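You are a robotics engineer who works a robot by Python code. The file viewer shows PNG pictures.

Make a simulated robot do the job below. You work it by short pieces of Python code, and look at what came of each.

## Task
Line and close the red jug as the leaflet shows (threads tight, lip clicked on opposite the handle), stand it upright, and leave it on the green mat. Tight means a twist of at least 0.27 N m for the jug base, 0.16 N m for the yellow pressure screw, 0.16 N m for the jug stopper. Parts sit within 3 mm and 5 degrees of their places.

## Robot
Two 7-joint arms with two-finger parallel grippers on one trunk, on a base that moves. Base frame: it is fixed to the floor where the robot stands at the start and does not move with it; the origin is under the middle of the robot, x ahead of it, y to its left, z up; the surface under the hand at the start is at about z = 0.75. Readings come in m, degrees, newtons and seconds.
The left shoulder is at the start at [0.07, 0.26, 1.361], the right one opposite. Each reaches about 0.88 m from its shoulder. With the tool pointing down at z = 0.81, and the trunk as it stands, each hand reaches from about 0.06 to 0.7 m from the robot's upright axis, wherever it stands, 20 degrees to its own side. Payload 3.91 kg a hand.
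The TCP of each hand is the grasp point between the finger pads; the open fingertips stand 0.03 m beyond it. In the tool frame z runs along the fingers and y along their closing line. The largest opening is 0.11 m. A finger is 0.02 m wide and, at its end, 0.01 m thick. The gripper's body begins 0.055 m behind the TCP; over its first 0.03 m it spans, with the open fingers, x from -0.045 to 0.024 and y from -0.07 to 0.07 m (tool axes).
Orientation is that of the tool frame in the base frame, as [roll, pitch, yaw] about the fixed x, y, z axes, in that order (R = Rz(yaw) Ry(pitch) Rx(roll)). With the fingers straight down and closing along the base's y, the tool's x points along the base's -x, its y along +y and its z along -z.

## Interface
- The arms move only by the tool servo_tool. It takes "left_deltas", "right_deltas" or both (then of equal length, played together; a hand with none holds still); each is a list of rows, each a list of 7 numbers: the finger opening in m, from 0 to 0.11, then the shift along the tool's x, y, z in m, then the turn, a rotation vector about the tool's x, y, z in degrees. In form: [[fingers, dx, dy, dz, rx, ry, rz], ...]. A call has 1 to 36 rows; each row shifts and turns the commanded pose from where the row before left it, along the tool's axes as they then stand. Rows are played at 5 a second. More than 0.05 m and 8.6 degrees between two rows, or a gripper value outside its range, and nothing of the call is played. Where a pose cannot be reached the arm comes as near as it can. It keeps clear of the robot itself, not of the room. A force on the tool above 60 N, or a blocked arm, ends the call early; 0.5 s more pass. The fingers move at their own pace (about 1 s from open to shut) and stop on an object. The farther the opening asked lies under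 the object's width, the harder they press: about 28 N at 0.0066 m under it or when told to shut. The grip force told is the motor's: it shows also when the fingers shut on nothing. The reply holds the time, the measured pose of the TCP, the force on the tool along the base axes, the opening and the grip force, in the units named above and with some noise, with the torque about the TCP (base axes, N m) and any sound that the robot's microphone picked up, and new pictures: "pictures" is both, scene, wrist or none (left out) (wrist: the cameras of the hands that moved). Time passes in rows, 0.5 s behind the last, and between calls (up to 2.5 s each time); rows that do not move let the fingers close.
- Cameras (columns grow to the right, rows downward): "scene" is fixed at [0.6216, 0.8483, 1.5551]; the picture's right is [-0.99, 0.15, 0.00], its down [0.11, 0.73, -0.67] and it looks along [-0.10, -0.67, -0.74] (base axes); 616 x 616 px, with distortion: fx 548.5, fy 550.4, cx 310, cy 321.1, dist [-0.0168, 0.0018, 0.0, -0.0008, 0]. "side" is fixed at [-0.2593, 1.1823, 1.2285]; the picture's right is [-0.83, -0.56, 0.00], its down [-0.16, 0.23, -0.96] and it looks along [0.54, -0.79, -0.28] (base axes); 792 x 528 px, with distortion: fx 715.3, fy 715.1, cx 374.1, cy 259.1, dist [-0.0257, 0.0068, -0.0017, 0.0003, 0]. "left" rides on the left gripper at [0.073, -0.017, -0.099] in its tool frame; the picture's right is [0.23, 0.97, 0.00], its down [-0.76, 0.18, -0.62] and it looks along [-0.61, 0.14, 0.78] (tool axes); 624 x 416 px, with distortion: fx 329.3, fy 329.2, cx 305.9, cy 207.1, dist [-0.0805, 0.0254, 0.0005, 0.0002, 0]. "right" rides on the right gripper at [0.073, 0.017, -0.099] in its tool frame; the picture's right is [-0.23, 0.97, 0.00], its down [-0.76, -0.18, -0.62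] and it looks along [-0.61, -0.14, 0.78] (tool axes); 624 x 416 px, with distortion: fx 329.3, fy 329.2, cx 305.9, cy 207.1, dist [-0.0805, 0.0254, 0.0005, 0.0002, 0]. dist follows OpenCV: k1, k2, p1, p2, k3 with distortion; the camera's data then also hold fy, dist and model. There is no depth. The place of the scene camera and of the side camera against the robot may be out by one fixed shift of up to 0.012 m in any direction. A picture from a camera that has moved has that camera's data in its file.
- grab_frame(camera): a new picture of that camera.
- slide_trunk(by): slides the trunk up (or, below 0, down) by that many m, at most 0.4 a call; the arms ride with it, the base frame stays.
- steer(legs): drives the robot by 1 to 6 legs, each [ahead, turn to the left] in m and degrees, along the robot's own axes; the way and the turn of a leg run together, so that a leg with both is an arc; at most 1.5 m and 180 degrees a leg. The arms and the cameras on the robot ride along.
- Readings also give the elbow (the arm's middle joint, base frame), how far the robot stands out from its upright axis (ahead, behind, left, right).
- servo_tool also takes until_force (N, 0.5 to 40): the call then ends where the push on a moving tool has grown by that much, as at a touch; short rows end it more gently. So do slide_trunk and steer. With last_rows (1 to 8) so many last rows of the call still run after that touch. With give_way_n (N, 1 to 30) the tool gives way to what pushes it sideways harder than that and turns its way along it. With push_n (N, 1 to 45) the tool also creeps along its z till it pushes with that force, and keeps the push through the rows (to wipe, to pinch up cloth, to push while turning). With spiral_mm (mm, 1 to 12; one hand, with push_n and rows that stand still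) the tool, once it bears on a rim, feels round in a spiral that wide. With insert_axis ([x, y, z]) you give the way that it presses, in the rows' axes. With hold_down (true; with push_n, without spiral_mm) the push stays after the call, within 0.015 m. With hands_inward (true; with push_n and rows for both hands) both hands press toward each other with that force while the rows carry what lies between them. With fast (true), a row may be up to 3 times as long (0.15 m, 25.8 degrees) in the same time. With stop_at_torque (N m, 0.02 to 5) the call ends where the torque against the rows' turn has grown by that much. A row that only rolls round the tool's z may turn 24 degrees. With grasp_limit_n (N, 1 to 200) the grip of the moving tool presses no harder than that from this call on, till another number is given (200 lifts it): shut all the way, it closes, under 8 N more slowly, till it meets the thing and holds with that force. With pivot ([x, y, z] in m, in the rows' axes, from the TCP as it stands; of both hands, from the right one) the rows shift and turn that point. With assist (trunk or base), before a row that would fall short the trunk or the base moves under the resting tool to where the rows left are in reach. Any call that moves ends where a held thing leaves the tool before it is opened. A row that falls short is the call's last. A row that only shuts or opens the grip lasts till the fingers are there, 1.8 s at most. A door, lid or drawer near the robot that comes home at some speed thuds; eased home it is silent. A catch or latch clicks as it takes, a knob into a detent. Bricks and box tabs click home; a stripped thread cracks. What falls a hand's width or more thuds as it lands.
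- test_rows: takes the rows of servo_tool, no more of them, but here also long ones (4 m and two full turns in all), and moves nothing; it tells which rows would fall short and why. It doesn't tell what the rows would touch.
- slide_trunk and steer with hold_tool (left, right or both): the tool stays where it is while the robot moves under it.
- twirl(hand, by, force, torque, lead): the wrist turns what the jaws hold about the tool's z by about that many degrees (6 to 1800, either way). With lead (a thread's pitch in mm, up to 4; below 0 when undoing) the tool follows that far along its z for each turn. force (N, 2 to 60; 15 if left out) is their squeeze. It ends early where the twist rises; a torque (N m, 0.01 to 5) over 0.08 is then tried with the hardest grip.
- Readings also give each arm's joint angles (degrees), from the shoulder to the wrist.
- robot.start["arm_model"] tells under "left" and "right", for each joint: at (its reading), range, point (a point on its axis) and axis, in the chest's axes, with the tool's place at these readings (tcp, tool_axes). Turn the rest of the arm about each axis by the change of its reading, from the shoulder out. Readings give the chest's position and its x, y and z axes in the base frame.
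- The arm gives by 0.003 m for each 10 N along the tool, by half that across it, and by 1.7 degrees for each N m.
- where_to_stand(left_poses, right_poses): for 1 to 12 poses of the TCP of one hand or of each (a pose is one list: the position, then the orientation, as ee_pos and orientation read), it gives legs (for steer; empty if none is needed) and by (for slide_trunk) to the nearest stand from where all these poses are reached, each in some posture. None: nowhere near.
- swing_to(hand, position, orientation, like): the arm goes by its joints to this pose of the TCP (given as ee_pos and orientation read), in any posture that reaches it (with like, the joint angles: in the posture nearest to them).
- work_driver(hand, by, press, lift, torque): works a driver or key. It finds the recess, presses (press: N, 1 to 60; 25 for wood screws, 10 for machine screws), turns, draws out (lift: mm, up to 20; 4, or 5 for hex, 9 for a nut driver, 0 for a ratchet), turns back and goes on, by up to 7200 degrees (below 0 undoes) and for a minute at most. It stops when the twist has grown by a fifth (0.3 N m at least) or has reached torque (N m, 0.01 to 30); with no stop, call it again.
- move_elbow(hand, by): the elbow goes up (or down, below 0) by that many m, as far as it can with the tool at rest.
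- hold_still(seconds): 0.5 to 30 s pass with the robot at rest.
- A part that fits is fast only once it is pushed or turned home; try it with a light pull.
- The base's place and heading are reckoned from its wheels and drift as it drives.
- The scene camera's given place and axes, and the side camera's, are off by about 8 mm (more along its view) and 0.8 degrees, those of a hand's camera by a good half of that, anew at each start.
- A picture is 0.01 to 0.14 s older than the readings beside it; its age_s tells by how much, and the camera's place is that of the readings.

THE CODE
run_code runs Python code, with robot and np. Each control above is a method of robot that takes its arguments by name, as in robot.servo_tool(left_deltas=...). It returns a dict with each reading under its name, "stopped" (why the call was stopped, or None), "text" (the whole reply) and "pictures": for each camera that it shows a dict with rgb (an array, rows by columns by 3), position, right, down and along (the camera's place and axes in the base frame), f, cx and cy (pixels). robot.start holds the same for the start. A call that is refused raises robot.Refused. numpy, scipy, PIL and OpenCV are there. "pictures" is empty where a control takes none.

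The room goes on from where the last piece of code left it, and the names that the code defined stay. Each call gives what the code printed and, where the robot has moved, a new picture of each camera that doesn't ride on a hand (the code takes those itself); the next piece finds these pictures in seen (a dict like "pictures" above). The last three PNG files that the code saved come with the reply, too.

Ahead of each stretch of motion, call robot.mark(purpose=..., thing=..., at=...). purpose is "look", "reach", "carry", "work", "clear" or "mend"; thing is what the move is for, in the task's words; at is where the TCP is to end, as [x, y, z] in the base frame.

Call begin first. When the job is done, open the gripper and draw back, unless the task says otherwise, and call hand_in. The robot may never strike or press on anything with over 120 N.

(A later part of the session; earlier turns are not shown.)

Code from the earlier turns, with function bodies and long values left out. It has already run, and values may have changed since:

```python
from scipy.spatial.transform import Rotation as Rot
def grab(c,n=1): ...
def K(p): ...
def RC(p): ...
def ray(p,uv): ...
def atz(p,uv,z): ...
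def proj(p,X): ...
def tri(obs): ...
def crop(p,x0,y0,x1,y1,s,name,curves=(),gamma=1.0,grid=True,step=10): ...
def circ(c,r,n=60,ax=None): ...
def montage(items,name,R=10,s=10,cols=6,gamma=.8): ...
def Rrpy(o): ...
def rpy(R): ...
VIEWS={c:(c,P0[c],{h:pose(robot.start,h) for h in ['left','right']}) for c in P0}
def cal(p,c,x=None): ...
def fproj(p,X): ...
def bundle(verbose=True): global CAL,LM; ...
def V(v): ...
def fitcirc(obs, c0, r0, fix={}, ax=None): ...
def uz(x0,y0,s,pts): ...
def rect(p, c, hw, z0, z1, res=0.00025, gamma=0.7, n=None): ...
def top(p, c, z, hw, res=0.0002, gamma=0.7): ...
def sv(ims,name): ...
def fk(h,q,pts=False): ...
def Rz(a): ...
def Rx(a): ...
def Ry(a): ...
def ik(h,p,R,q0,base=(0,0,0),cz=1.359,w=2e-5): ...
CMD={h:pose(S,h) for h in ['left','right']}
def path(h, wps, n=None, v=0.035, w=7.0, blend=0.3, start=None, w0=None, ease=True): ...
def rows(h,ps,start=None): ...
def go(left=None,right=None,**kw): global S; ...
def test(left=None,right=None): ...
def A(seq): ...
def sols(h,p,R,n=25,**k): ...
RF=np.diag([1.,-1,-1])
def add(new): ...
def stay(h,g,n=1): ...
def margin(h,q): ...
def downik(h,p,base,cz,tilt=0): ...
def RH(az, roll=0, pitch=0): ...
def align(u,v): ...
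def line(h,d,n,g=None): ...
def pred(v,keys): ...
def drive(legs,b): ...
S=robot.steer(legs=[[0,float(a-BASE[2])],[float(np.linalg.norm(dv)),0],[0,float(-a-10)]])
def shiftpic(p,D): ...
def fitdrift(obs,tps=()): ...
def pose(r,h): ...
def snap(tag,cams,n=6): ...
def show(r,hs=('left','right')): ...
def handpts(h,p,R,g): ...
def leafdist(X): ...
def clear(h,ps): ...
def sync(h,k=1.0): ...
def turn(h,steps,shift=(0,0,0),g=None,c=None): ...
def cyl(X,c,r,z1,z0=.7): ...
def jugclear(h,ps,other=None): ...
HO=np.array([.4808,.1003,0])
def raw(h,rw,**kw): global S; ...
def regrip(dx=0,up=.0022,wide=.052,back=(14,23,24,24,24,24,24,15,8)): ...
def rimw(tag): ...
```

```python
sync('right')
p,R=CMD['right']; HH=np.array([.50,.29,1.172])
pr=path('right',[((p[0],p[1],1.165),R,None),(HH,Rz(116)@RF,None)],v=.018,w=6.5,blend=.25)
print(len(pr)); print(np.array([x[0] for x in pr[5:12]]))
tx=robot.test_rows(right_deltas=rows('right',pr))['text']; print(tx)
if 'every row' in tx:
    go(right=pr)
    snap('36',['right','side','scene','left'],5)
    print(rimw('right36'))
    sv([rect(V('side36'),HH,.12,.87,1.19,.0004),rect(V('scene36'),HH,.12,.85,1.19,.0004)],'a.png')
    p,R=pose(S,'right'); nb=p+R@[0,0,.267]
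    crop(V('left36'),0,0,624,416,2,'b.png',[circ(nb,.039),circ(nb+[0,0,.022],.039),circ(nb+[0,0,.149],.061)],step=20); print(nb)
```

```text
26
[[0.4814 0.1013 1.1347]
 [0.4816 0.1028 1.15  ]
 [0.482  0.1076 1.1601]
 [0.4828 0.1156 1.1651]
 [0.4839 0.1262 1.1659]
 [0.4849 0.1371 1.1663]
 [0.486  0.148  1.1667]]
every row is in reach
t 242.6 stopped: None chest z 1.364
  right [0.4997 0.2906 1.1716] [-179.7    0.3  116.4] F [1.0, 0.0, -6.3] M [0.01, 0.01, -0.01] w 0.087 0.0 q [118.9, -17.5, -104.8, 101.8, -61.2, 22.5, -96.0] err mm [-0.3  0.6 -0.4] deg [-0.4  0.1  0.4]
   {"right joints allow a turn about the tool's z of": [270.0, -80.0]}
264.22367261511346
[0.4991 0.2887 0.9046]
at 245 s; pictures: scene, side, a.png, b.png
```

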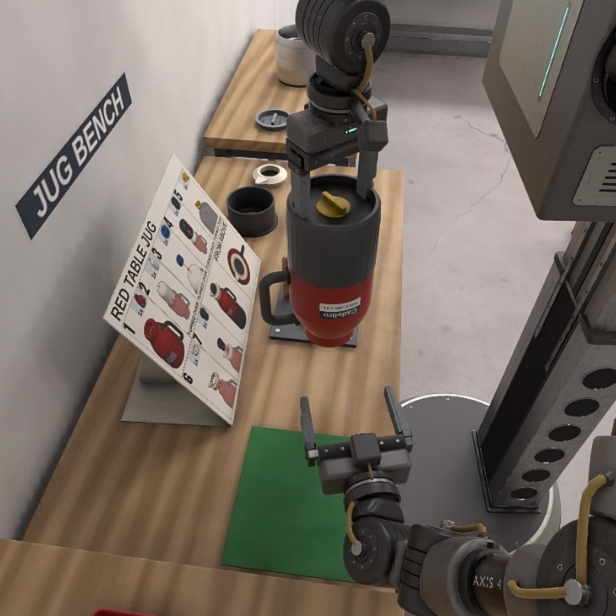

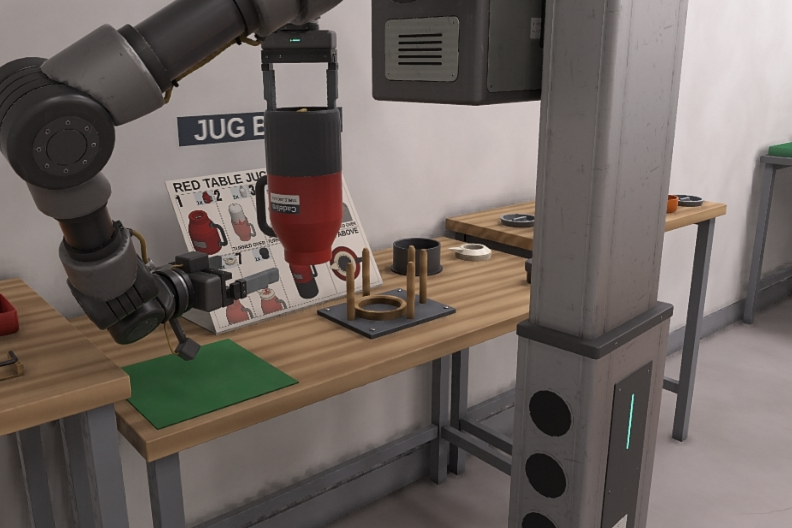

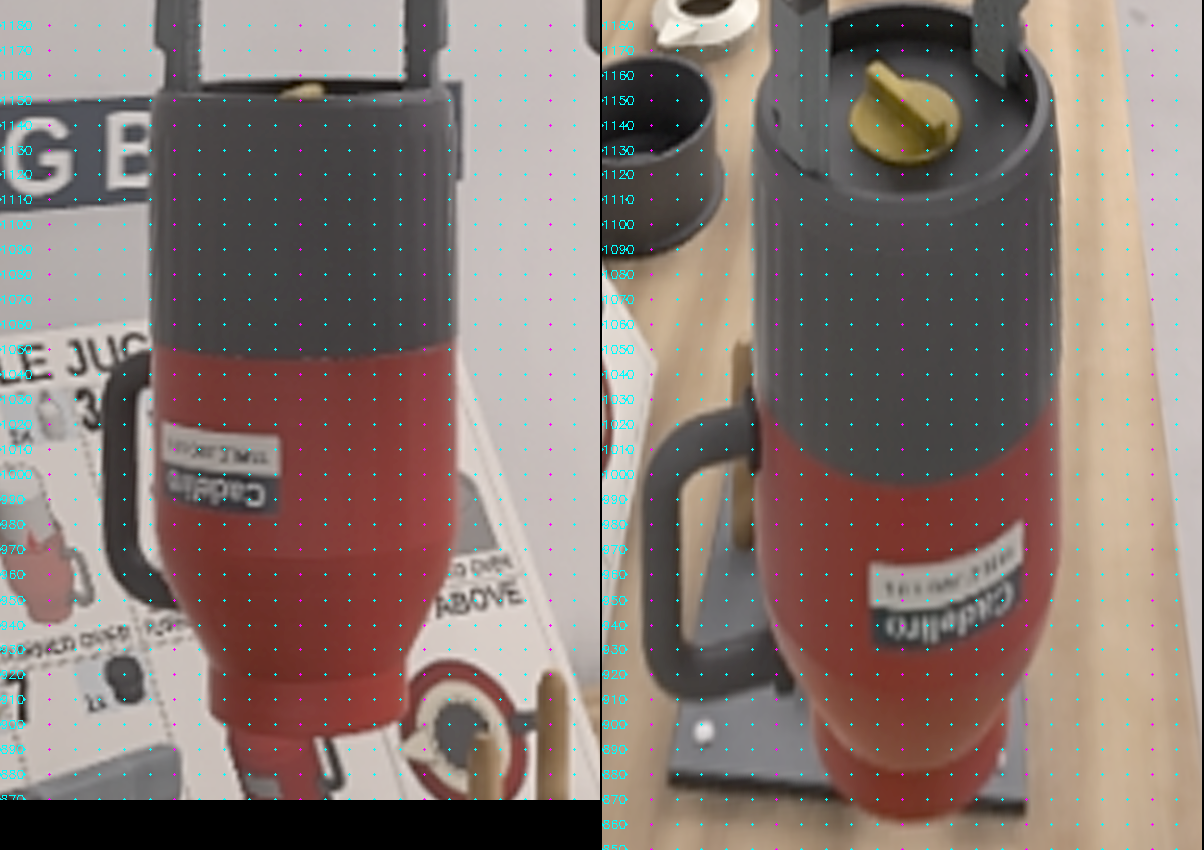

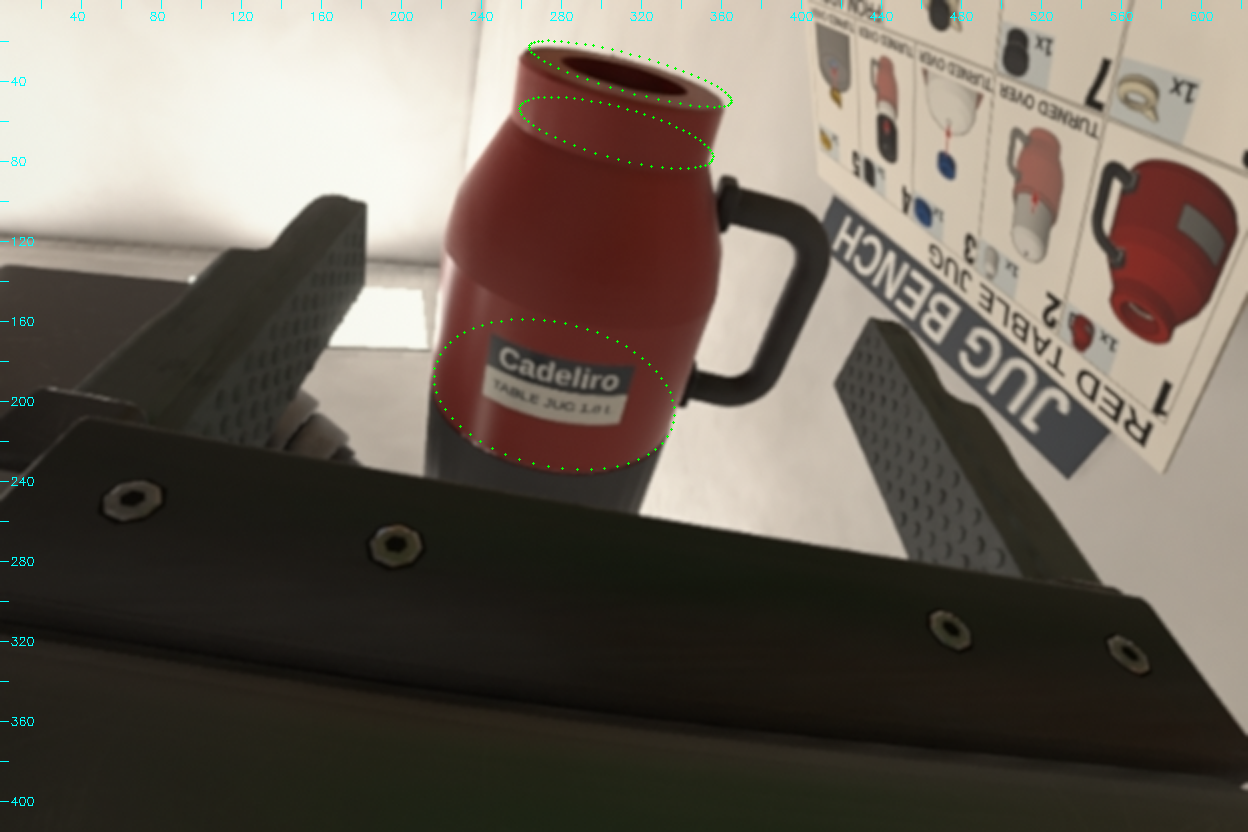

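```python
show(S,['left']); sync('left',.6)
NK=np.array([.4962,.2892,.9145]); tl=NK+[0,.014,0]
robot.mark(purpose='reach',thing='red jug',at=list(tl))
go(left=path('left',[(tl+[0,.075,0],RH(-90,180),.11),(tl,RH(-90,180),.105)],v=.02,blend=.5))
snap('37',['side','scene','left'],4)
sv([rect(V('side37'),NK,.12,.83,1.03,.0003),rect(V('scene37'),NK,.1,.8,1.03,.0003)],'a.png')
crop(V('left37'),0,0,624,416,2,'b.png',[circ(NK-[0,0,.0105],.039),circ(NK+[0,0,.0115],.039)],step=20); show(S,['right'])
```

```text
t 242.6 stopped: None chest z 1.364
  left [0.4996 0.4594 0.9256] [161.   89.8  70.8] F [0.2, -0.1, 0.2] M [0.01, 0.03, 0.02] w 0.1091 0.1 q [26.8, 61.7, -94.0, 90.2, 20.8, 55.1, 41.1] err mm [-1.   0.3 -0.7] deg [-0.  -0.  -0.3]
   {"right joints allow a turn about the tool's z of": [270.0, -80.0]}
t 247.4 stopped: None chest z 1.3636
code8:67: UserWarning: Gimbal lock detected. Setting third angle to zero since it is not possible to uniquely determine all angles.
  show(S,list(ps)); return S
  left [0.4967 0.3032 0.9155] [90. 90.  0.] F [0.9, 0.3, -0.2] M [0.02, 0.0, 0.04] w 0.1049 0.1 q [30.2, 46.3, -95.0, 94.2, 16.2, 36.0, 37.0] err mm [0.5 0.  1. ] deg [-0. -0. -0.]
   {"left joints allow a turn about the tool's z of": [230.0, -160.0]}
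t 247.4 stopped: None chest z 1.3636
  right [0.4994 0.2909 1.1714] [-179.8    0.1  116.2] F [-0.5, 0.3, -6.0] M [0.02, 0.0, 0.0] w 0.087 0.1 q [119.0, -17.5, -104.7, 101.8, -61.2, 22.4, -95.7] err mm [-0.6  0.9 -0.6] deg [-0.2  0.1  0.2]
   {"left joints allow a turn about the tool's z of": [230.0, -160.0]}
at 249 s; pictures: scene, side, a.png, b.png
```

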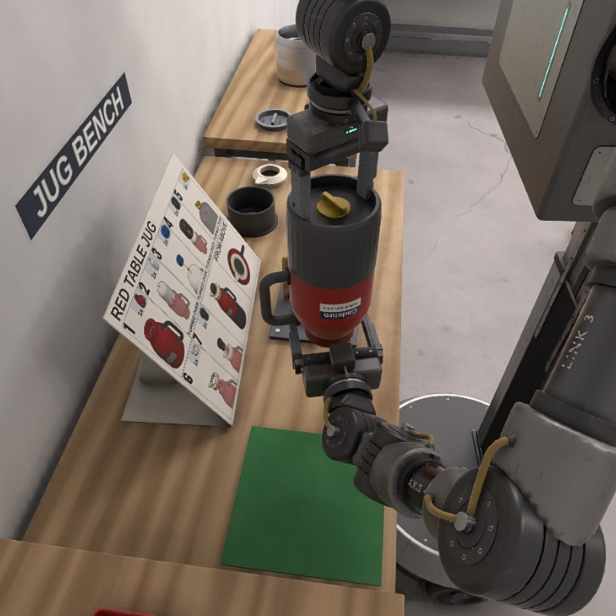

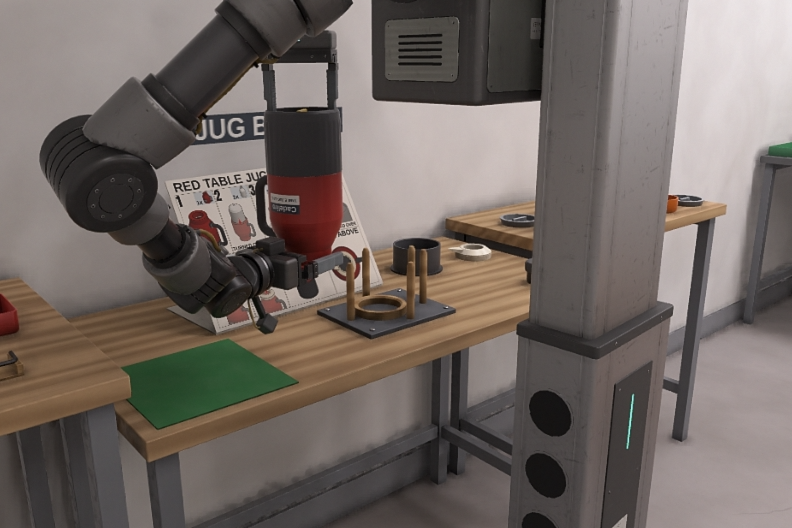

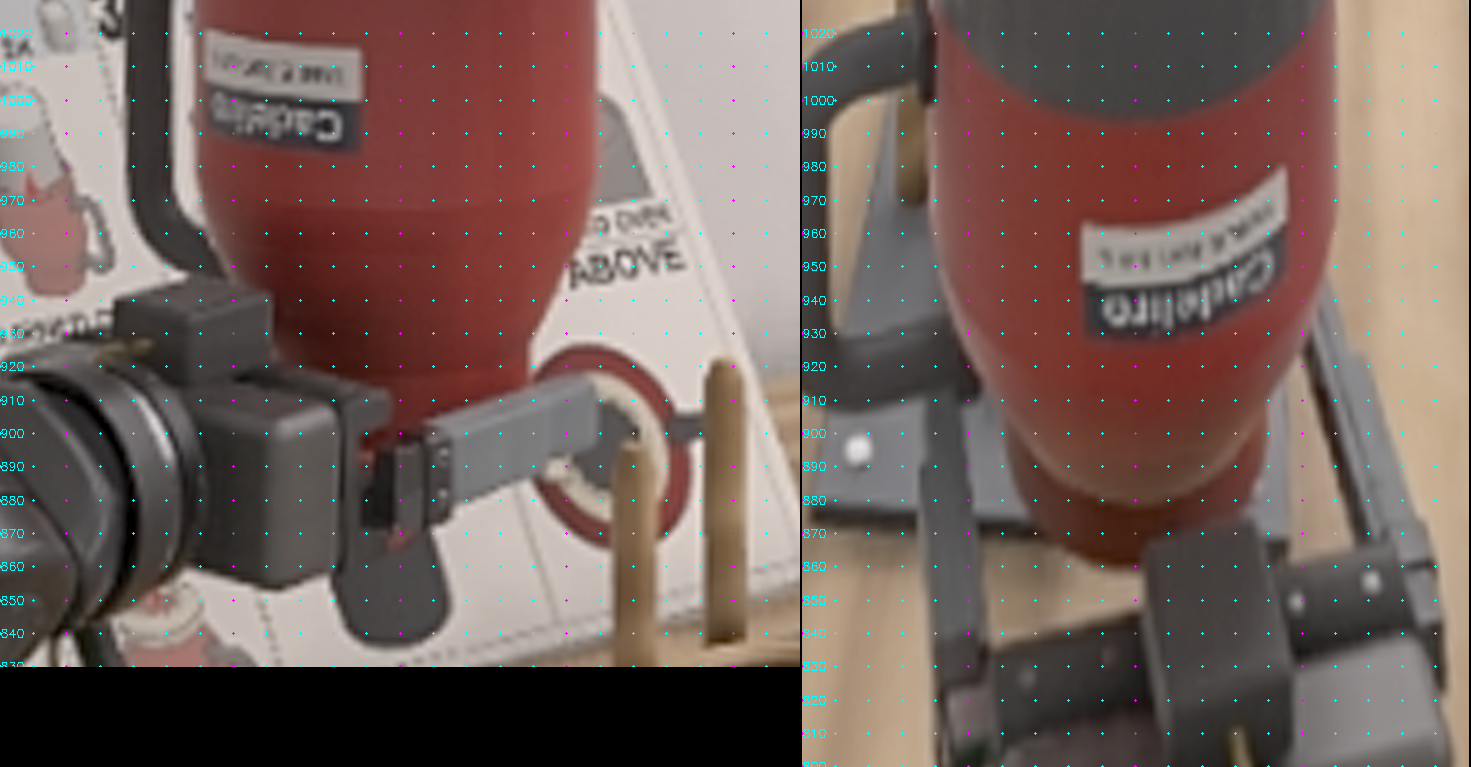

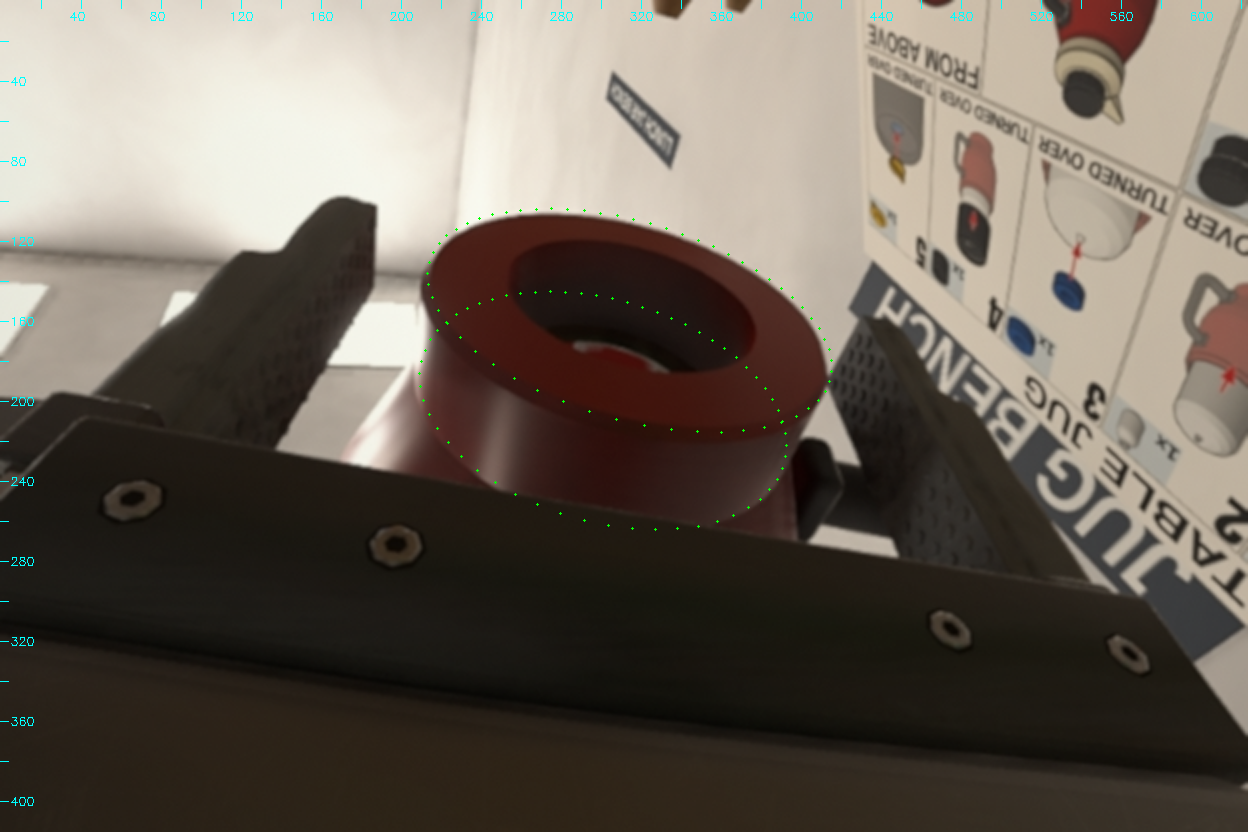

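```python
import warnings; warnings.filterwarnings('ignore')
go(left=stay('left',0,2),grasp_limit_n=200); show(S,['right'])
snap('38',['left'],3)
crop(V('left38'),100,60,520,300,2,'a.png',step=20)
s,d=V('scene37'),V('side37')
print('chest corners',tri([(s,(537,220)),(d,(375,101))]),'tray',atz(V('left'),(565,270),.84))
MAT=(LM['matA']+LM['matB']+LM['matC']+LM['matD'])/4; print(MAT)
M0=np.array([MAT[0]-.003,MAT[1]-.003,0]); T0=M0+[0,.014,0]
pl=path('left',[((.535,.42,.94),RH(-90,190),0),(T0+[0,-.01,.96],RH(-90,225),0),(T0+[0,0,.99],RH(-90,280),0),(T0+[0,0,1.028],RH(-90,338),0),(T0+[0,0,1.018],RH(-90,360),0)],v=.026,w=7.0,blend=.5)
print(len(pl)); test(left=pl); clear('left',pl)
for p,R,g in pl[::2]:
    X=np.vstack([circ(p+R@[-a,0,.014],.061,16,R[:,0]) for a in (.07,.2385)]+[(p+R@[-a,.105*np.sign((RH(-90,180).T@[1,0,0])[1]),.014])[None] for a in (.04,.135)])
    Xl=(X-[.122,.256,0])@Rz(-10.7); dc=np.linalg.norm(np.maximum(np.abs(Xl-[0,0,1.35])-[.17,.17,.18],0),axis=1).min()
    print(p.round(3),'low',X[:,2].min().round(3),'chest',dc.round(3),'leaflet',leafdist(X).min().round(3))
```

```text
t 251.9 stopped: None chest z 1.3636
  left [0.4965 0.3037 0.9158] [90. 90.  0.] F [1.0, 0.5, 1.2] M [0.06, -0.01, 0.0] w 0.0787 27.4 q [30.1, 46.4, -94.9, 94.3, 16.2, 36.1, 37.0] err mm [0.3 0.5 1.3] deg [-0. -0. -0.]
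   {'left_mean force': [0.16, -0.09, 0.7], 'right_mean force': [-0.27, 0.25, -7.07], "left joints allow a turn about the tool's z of": [230.0, -160.0]}
t 251.9 stopped: None chest z 1.3636
  right [0.4986 0.29   1.173 ] [-179.7    0.2  116.3] F [0.2, -0.1, -7.4] M [-0.01, 0.11, 0.0] w 0.087 0.1 q [118.9, -17.6, -104.7, 101.7, -61.2, 22.5, -95.8] err mm [-1.4  0.   1. ] deg [-0.3  0.2  0.3]
   {'left_mean force': [0.16, -0.09, 0.7], 'right_mean force': [-0.27, 0.25, -7.07], "left joints allow a turn about the tool's z of": [230.0, -160.0]}
chest corners (array([0.2819, 0.3986, 1.1789]), [0.0008155300829299338, 0.0008155300829300297]) tray [0.6329 0.8194 0.84  ]
[0.5587 0.4947 0.751 ]
32
every row is in reach
clearance leaflet, wall, table [0.1575 0.3404 0.055 ]
[0.499 0.311 0.916] low 0.957 chest 0.13 leaflet 0.149
[0.512 0.351 0.925] low 0.972 chest 0.121 leaflet 0.155
[0.527 0.395 0.935] low 0.991 chest 0.109 leaflet 0.166
[0.538 0.433 0.944] low 0.991 chest 0.091 leaflet 0.191
[0.547 0.464 0.952] low 0.981 chest 0.077 leaflet 0.225
[0.553 0.486 0.959] low 0.968 chest 0.078 leaflet 0.259
[0.556 0.497 0.967] low 0.953 chest 0.08 leaflet 0.288
[0.556 0.5   0.974] low 0.94 chest 0.097 leaflet 0.287
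[0.556 0.503 0.982] low 0.928 chest 0.132 leaflet 0.278
[0.556 0.504 0.99 ] low 0.896 chest 0.163 leaflet 0.265
[0.556 0.505 0.998] low 0.853 chest 0.175 leaflet 0.251
[0.556 0.506 1.007] low 0.818 chest 0.196 leaflet 0.238
[0.556 0.506 1.016] low 0.796 chest 0.201 leaflet 0.226
[0.556 0.506 1.024] low 0.784 chest 0.208 leaflet 0.211
[0.556 0.506 1.024] low 0.778 chest 0.225 leaflet 0.165
[0.556 0.506 1.019] low 0.778 chest 0.248 leaflet 0.13
at 253 s; pictures: scene, side, a.png
```

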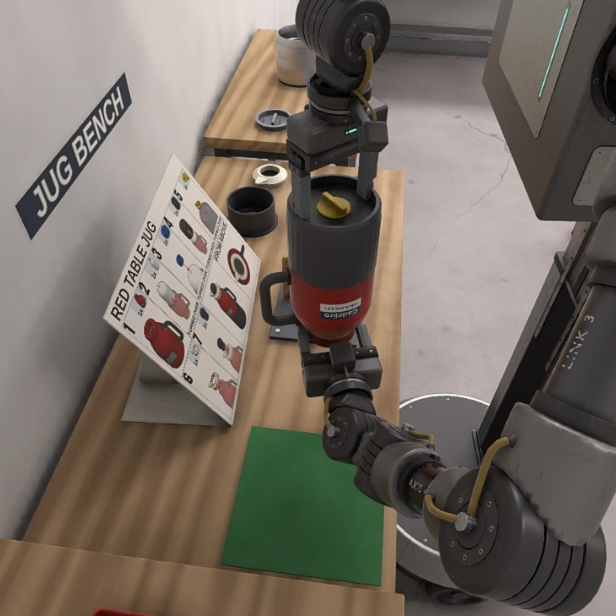

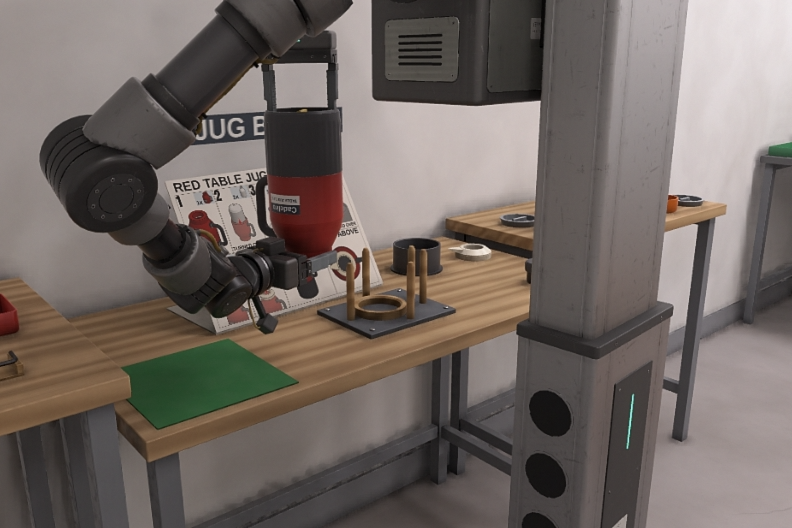

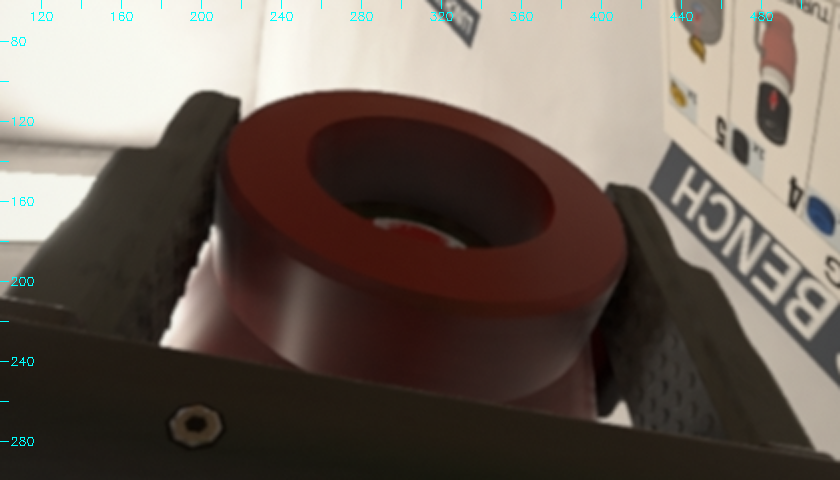

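```python
robot.mark(purpose='carry',thing='red jug',at=list(T0+[0,0,.99]))
pL,RL0=CMD['left']
go(left=[(pL,RH(-90,180+a),0) for a in (.8,1.6,2.3)]); show(S,['right'])
snap('39',['left'],3)
sv([crop(V('left38'),180,80,440,280,2,None,step=20),crop(V('left39'),180,80,440,280,2,None,step=20)],'a.png')
```

```text
t 253.7 stopped: None chest z 1.3636
  left [0.4975 0.3035 0.9147] [131.3  89.3  41.4] F [4.3, 0.0, 0.3] M [0.17, 0.97, 0.0] w 0.0787 28.3 q [30.3, 46.5, -95.0, 94.5, 16.0, 35.5, 36.4] err mm [1.3 0.3 0.2] deg [0.5 1.8 0.1]
   {"left joints allow a turn about the tool's z of": [220.0, -170.0]}
t 253.7 stopped: None chest z 1.3636
  right [0.4987 0.2899 1.172 ] [179.9   0.3 116.3] F [-3.4, -0.1, -6.8] M [-0.22, -0.1, 0.03] w 0.087 0.0 q [119.0, -17.5, -104.6, 102.3, -61.2, 21.8, -95.4] err mm [-1.3 -0.1 -0. ] deg [-0.2 -0.2  0.3]
   {"left joints allow a turn about the tool's z of": [220.0, -170.0]}
at 254 s; pictures: scene, side, a.png
```

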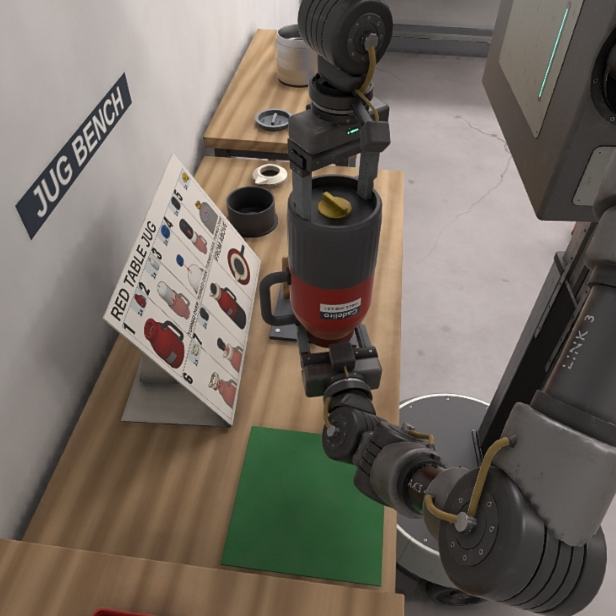

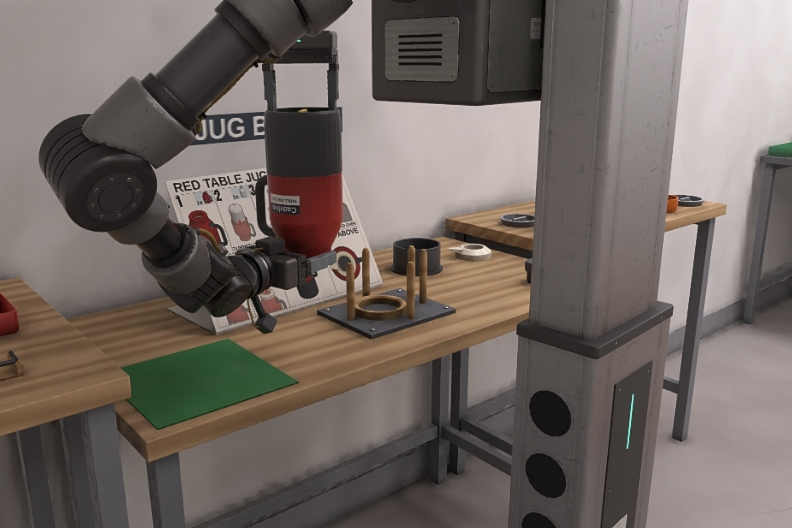

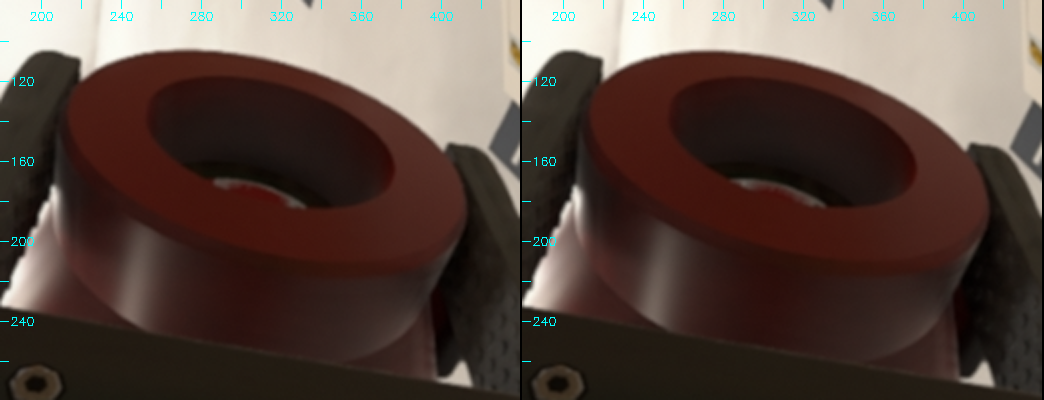

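```python
p,R=CMD['right']
LP=np.array([.5226,-.384,0]); RLP=Rz(52)@RF
pr1=[(p+[0,0,.0003],R,.102),(p,R,.066),(p+[0,0,.006],R,.066),(p+[0,0,.018],R,.066),(p+[0,0,.029],R,.066),(p+[0,-.004,.035],R,.066)]
pr2=path('right',[((.52,.05,1.19),Rz(100)@RF,.08),((.50,-.27,.99),Rz(62)@RF,.10),(LP+[0,0,.89],RLP,.108),(LP+[0,0,.835],RLP,.108)],start=pr1[-1][:2],w0=.066,n=30,blend=.5)
tx=robot.test_rows(right_deltas=rows('right',pr1+pr2))['text']; print(tx); clear('right',pr2)
if 'every row' in tx:
    go(left=[(pL+[0,0,.0005],RH(-90,180.3),0)]*2,right=pr1)
    snap('40',['left','side'],4)
    sv([crop(V('left38'),180,80,440,280,2,None,step=20),crop(V('left40'),180,80,440,280,2,None,step=20)],'a.png')
    sv([rect(V('side40'),HH,.12,.87,1.22,.0005),rect(V('side40'),LP,.07,.72,.82,.0002)],'b.png')
```

```text
every row is in reach
clearance leaflet, wall, table [0.1614 0.1207 0.049 ]
t 258.9 stopped: None chest z 1.3636
  left [0.4953 0.3033 0.9166] [128.2  89.6  38.3] F [0.2, -0.1, -1.1] M [0.09, -0.02, -0.01] w 0.0787 28.1 q [30.0, 46.5, -94.8, 94.7, 16.0, 35.5, 36.5] err mm [-0.9  0.1  1.6] deg [ 0.2 -0.   0.1]
  right [0.4978 0.2856 1.2086] [-179.9    0.2  116.4] F [0.5, 0.4, -0.3] M [-0.02, -0.02, 0.05] w 0.066 0.0 q [122.9, -15.5, -101.5, 102.1, -62.7, 26.7, -96.5] err mm [-2.2 -0.4  1.6] deg [-0.2  0.   0.4]
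   {"left joints allow a turn about the tool's z of": [230.0, -160.0], "right joints allow a turn about the tool's z of": [270.0, -80.0]}
at 259 s; pictures: scene, side, a.png, b.png
```

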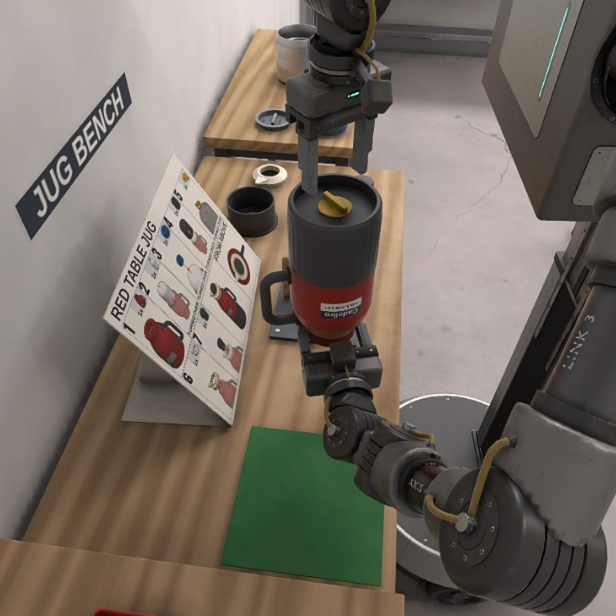

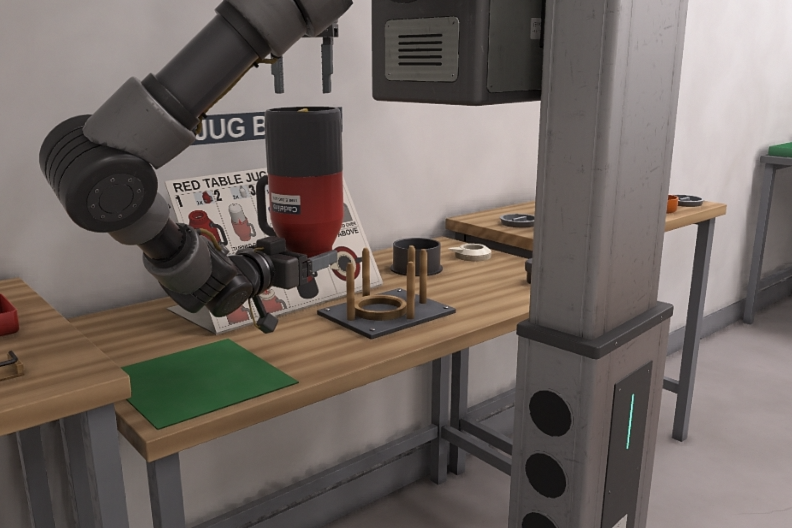

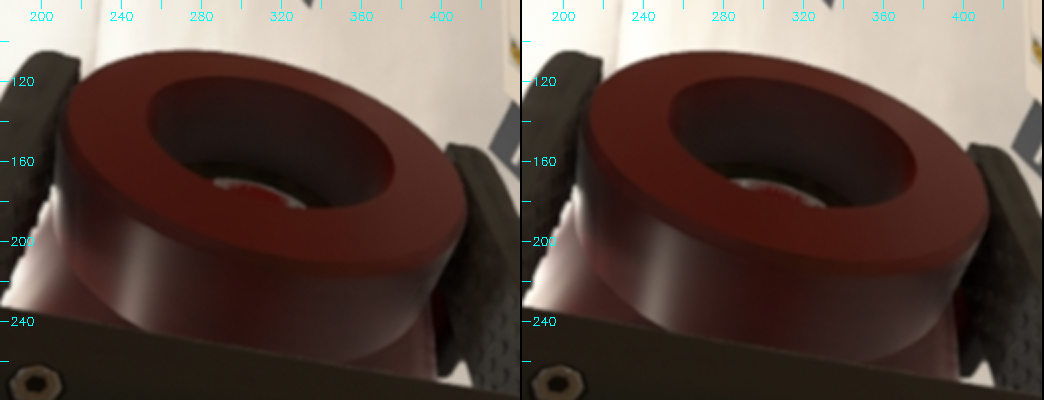

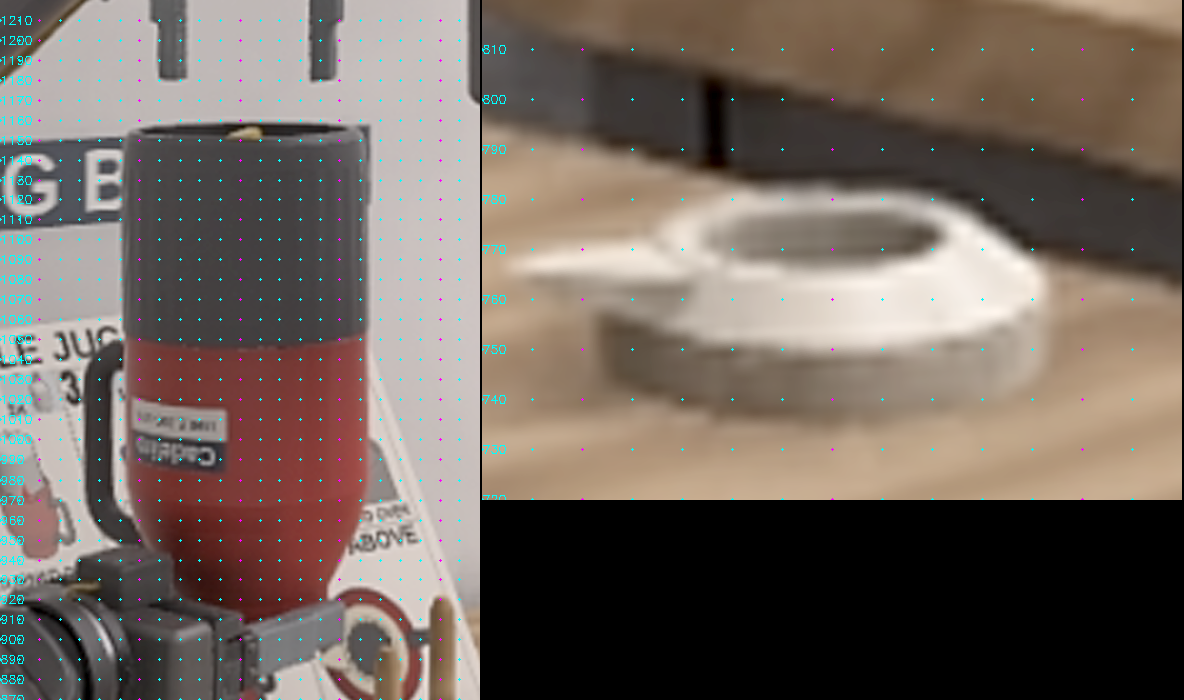

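```python
pl=stay('left',0,3)+path('left',[((.535,.42,.94),RH(-90,190),0),(T0+[0,-.01,.96],RH(-90,225),0),(T0+[0,0,.99],RH(-90,280),0),(T0+[0,0,1.028],RH(-90,338),0),(T0+[0,0,1.012],RH(-90,360),0)],v=.026,w=7.0,blend=.5)
print(len(pl))
sync('right',.7)
pr2=path('right',[((.52,.05,1.19),Rz(100)@RF,.08),((.50,-.27,.99),Rz(62)@RF,.10),(LP+[0,0,.89],RLP,.108),(LP+[0,0,.835],RLP,.108)],n=30,blend=.5)
go(left=pl,right=pr2)
snap('41',['left','right','side','scene'],5)
sv([rect(V('side41'),M0,.13,.72,1.06,.0004),rect(V('scene41'),M0,.13,.66,1.1,.0005)],'a.png')
crop(V('left41'),0,0,624,416,2,'b.png',step=20)
sv([crop(V('right41'),170,0,440,210,3,None,[circ(LP+[0,0,.762],.045),circ(LP+[0,0,.773],.0255)]),top(V('right41'),LP,.773,.07)],'c.png')
```

```text
35
t 267.1 stopped: None chest z 1.3639
  left [0.5562 0.5053 1.0139] [112.6 -89.7 -22.5] F [0.0, -0.2, -6.8] M [0.17, 0.02, 0.02] w 0.0786 27.4 q [55.3, 68.6, -122.9, 93.7, 40.7, 56.3, -118.5] err mm [ 0.5 -0.4  1.9] deg [0.1 0.3 0.1]
  right [ 0.523  -0.3817  0.8372] [-179.8   -0.1   52.1] F [0.3, 0.1, 0.1] M [-0.02, -0.01, 0.0] w 0.1065 0.1 q [71.2, 45.7, -122.7, 53.0, -43.9, 14.3, -135.6] err mm [0.4 2.3 2.2] deg [0.2 0.1 0.1]
   {"left joints allow a turn about the tool's z of": [60.0, -310.0], "right joints allow a turn about the tool's z of": [360.0, -50.0]}
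at 267 s; pictures: scene, side, a.png, b.png, c.png
```

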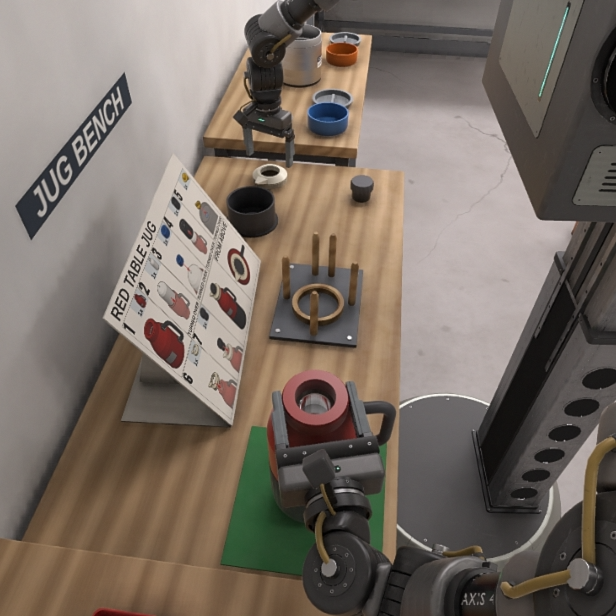

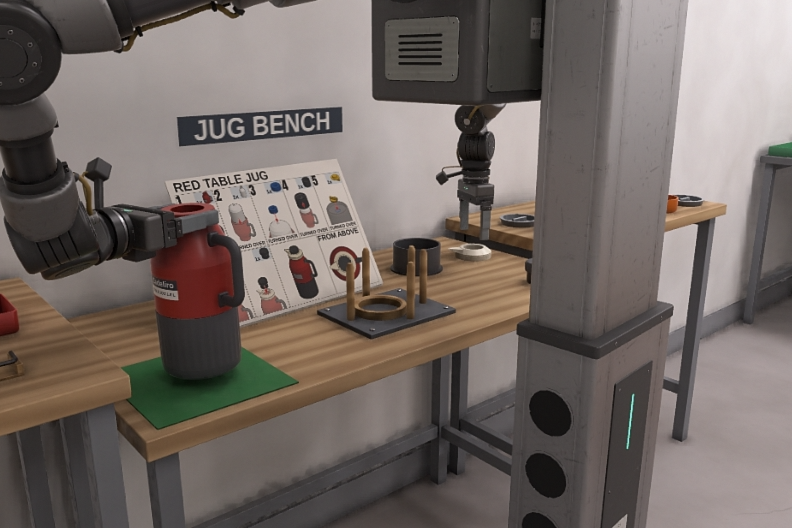

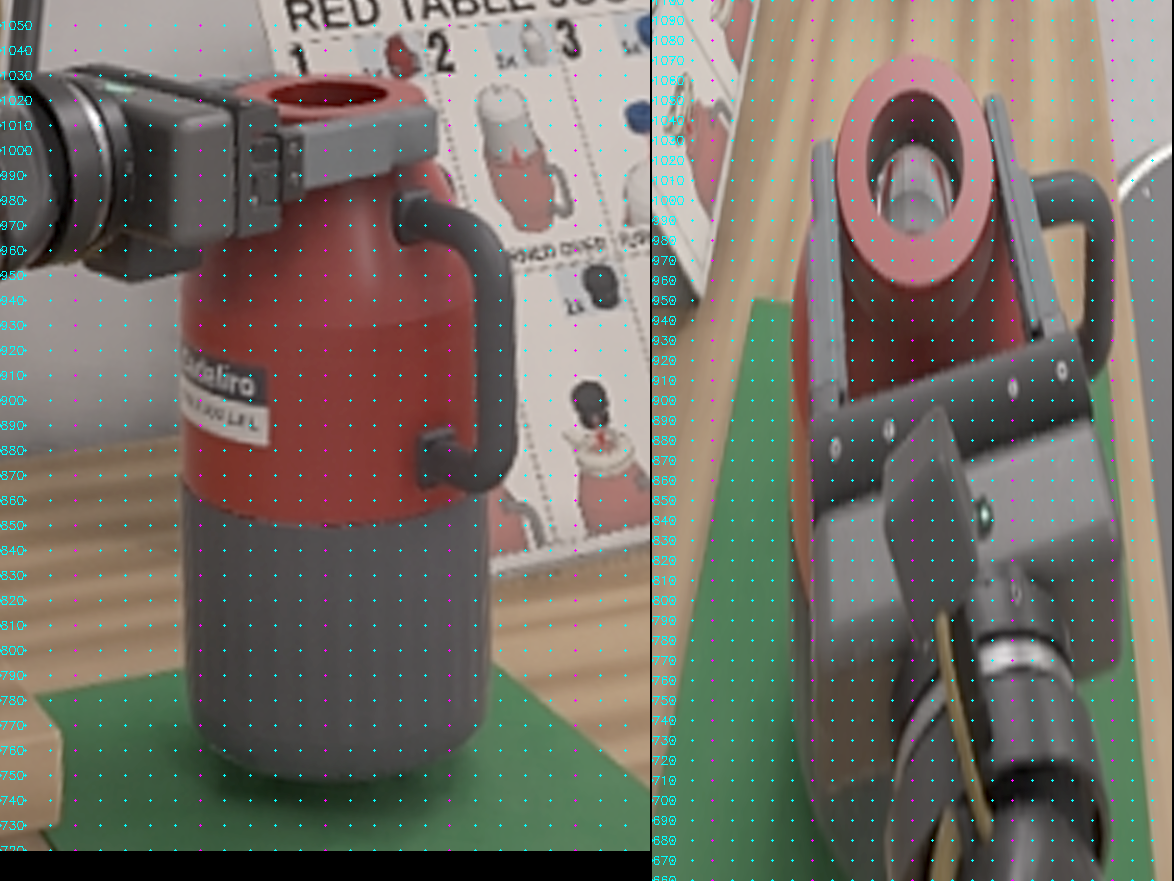

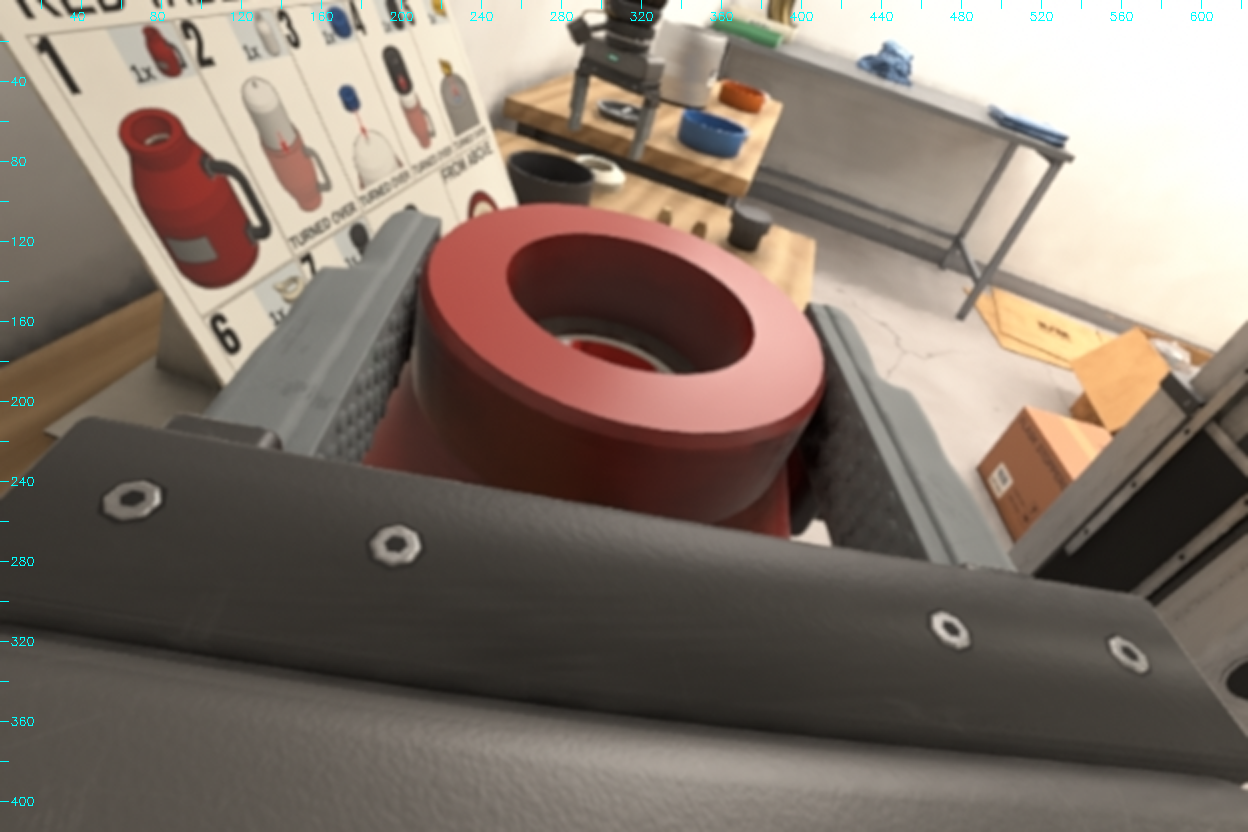

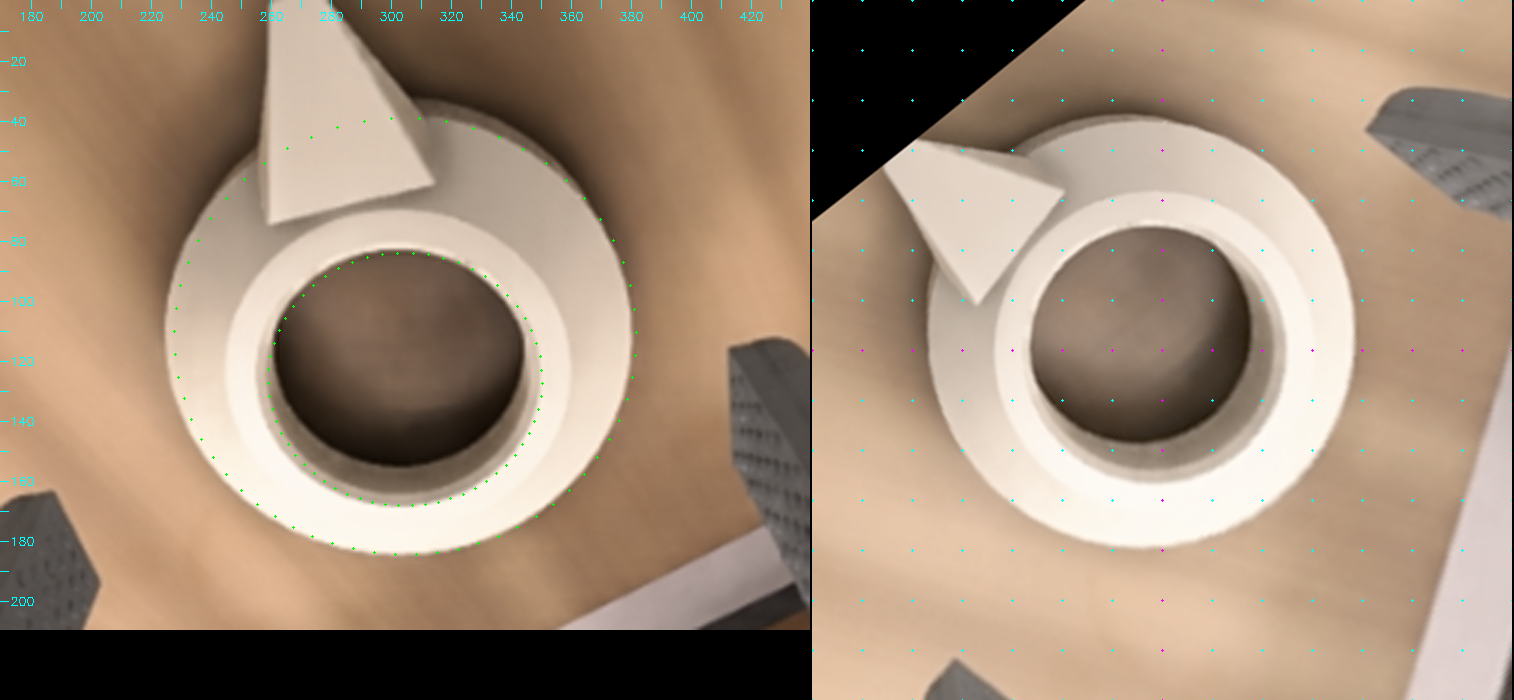

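```python
MOUNT={}
for h in ['left','right']:
    t=[];Q=[]
    for v,(c,pic,po) in VIEWS.items():
        if c==h: p,R=po[h]; t.append(R.T@(pic['position']-p)); Q.append(RC(pic)@R)
    MOUNT[h]=(np.median(t,0),Rot.from_matrix(Q).mean().as_matrix()); print(h,MOUNT[h][0],np.std(t,0))
def VT(v):
    # hand picture placed by the TCP reading that goes with it
    c,pic,po=VIEWS[v]; p,R=po[c]; q=dict(pic); q['position']=p+R@MOUNT[c][0]; q['right'],q['down'],q['along']=MOUNT[c][1]@R.T; return cal(q,c)
p,R=CMD['left']; R2=Ry(-.8)@Rx(.35)@R
go(left=[(p-[0,0,z],R2,0) for z in [.002,.006,.010,.014,.017,.019,.021,.023,.025,.027,.029,.031]],until_force=5)
snap('42',['side','scene'],5)
sv([rect(V('side42'),M0,.13,.70,1.04,.0004),rect(V('scene42'),M0,.13,.66,1.1,.0005)],'a.png')
li=uz(170,0,3,[(398,209),(226,368),(570,368),(398,539),(280,253),(520,257)])
cL=fitcirc([(VT('right41'),li)],(.5226,-.384,.773),.032,{2:.773}); print(cL)
```

```text
left [ 0.0728 -0.0175 -0.099 ] [0.0009 0.0008 0.0009]
right [ 0.0733  0.0172 -0.0992] [0.0009 0.001  0.0009]
t 269.3 stopped: stopped in row 8 (left hand): the force on the tool changed by as much as was asked; the commanded pose now lies on the row's line, as far along as the tool got chest z 1.3639
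  left [0.5554 0.5062 0.9936] [-108.5  -89.3 -161.5] F [0.1, -1.0, -4.3] M [0.02, 0.03, 0.0] w 0.0786 27.4 q [51.1, 66.2, -120.8, 89.5, 43.7, 57.3, -117.9] err mm [0. 0. 0.] deg [0. 0. 0.]
   {"left joints allow a turn about the tool's z of": [60.0, -350.0]}
(array([ 0.5219, -0.3834,  0.773 ,  0.0328]), 0.7896689556266859)
at 269 s; pictures: scene, side, a.png
```

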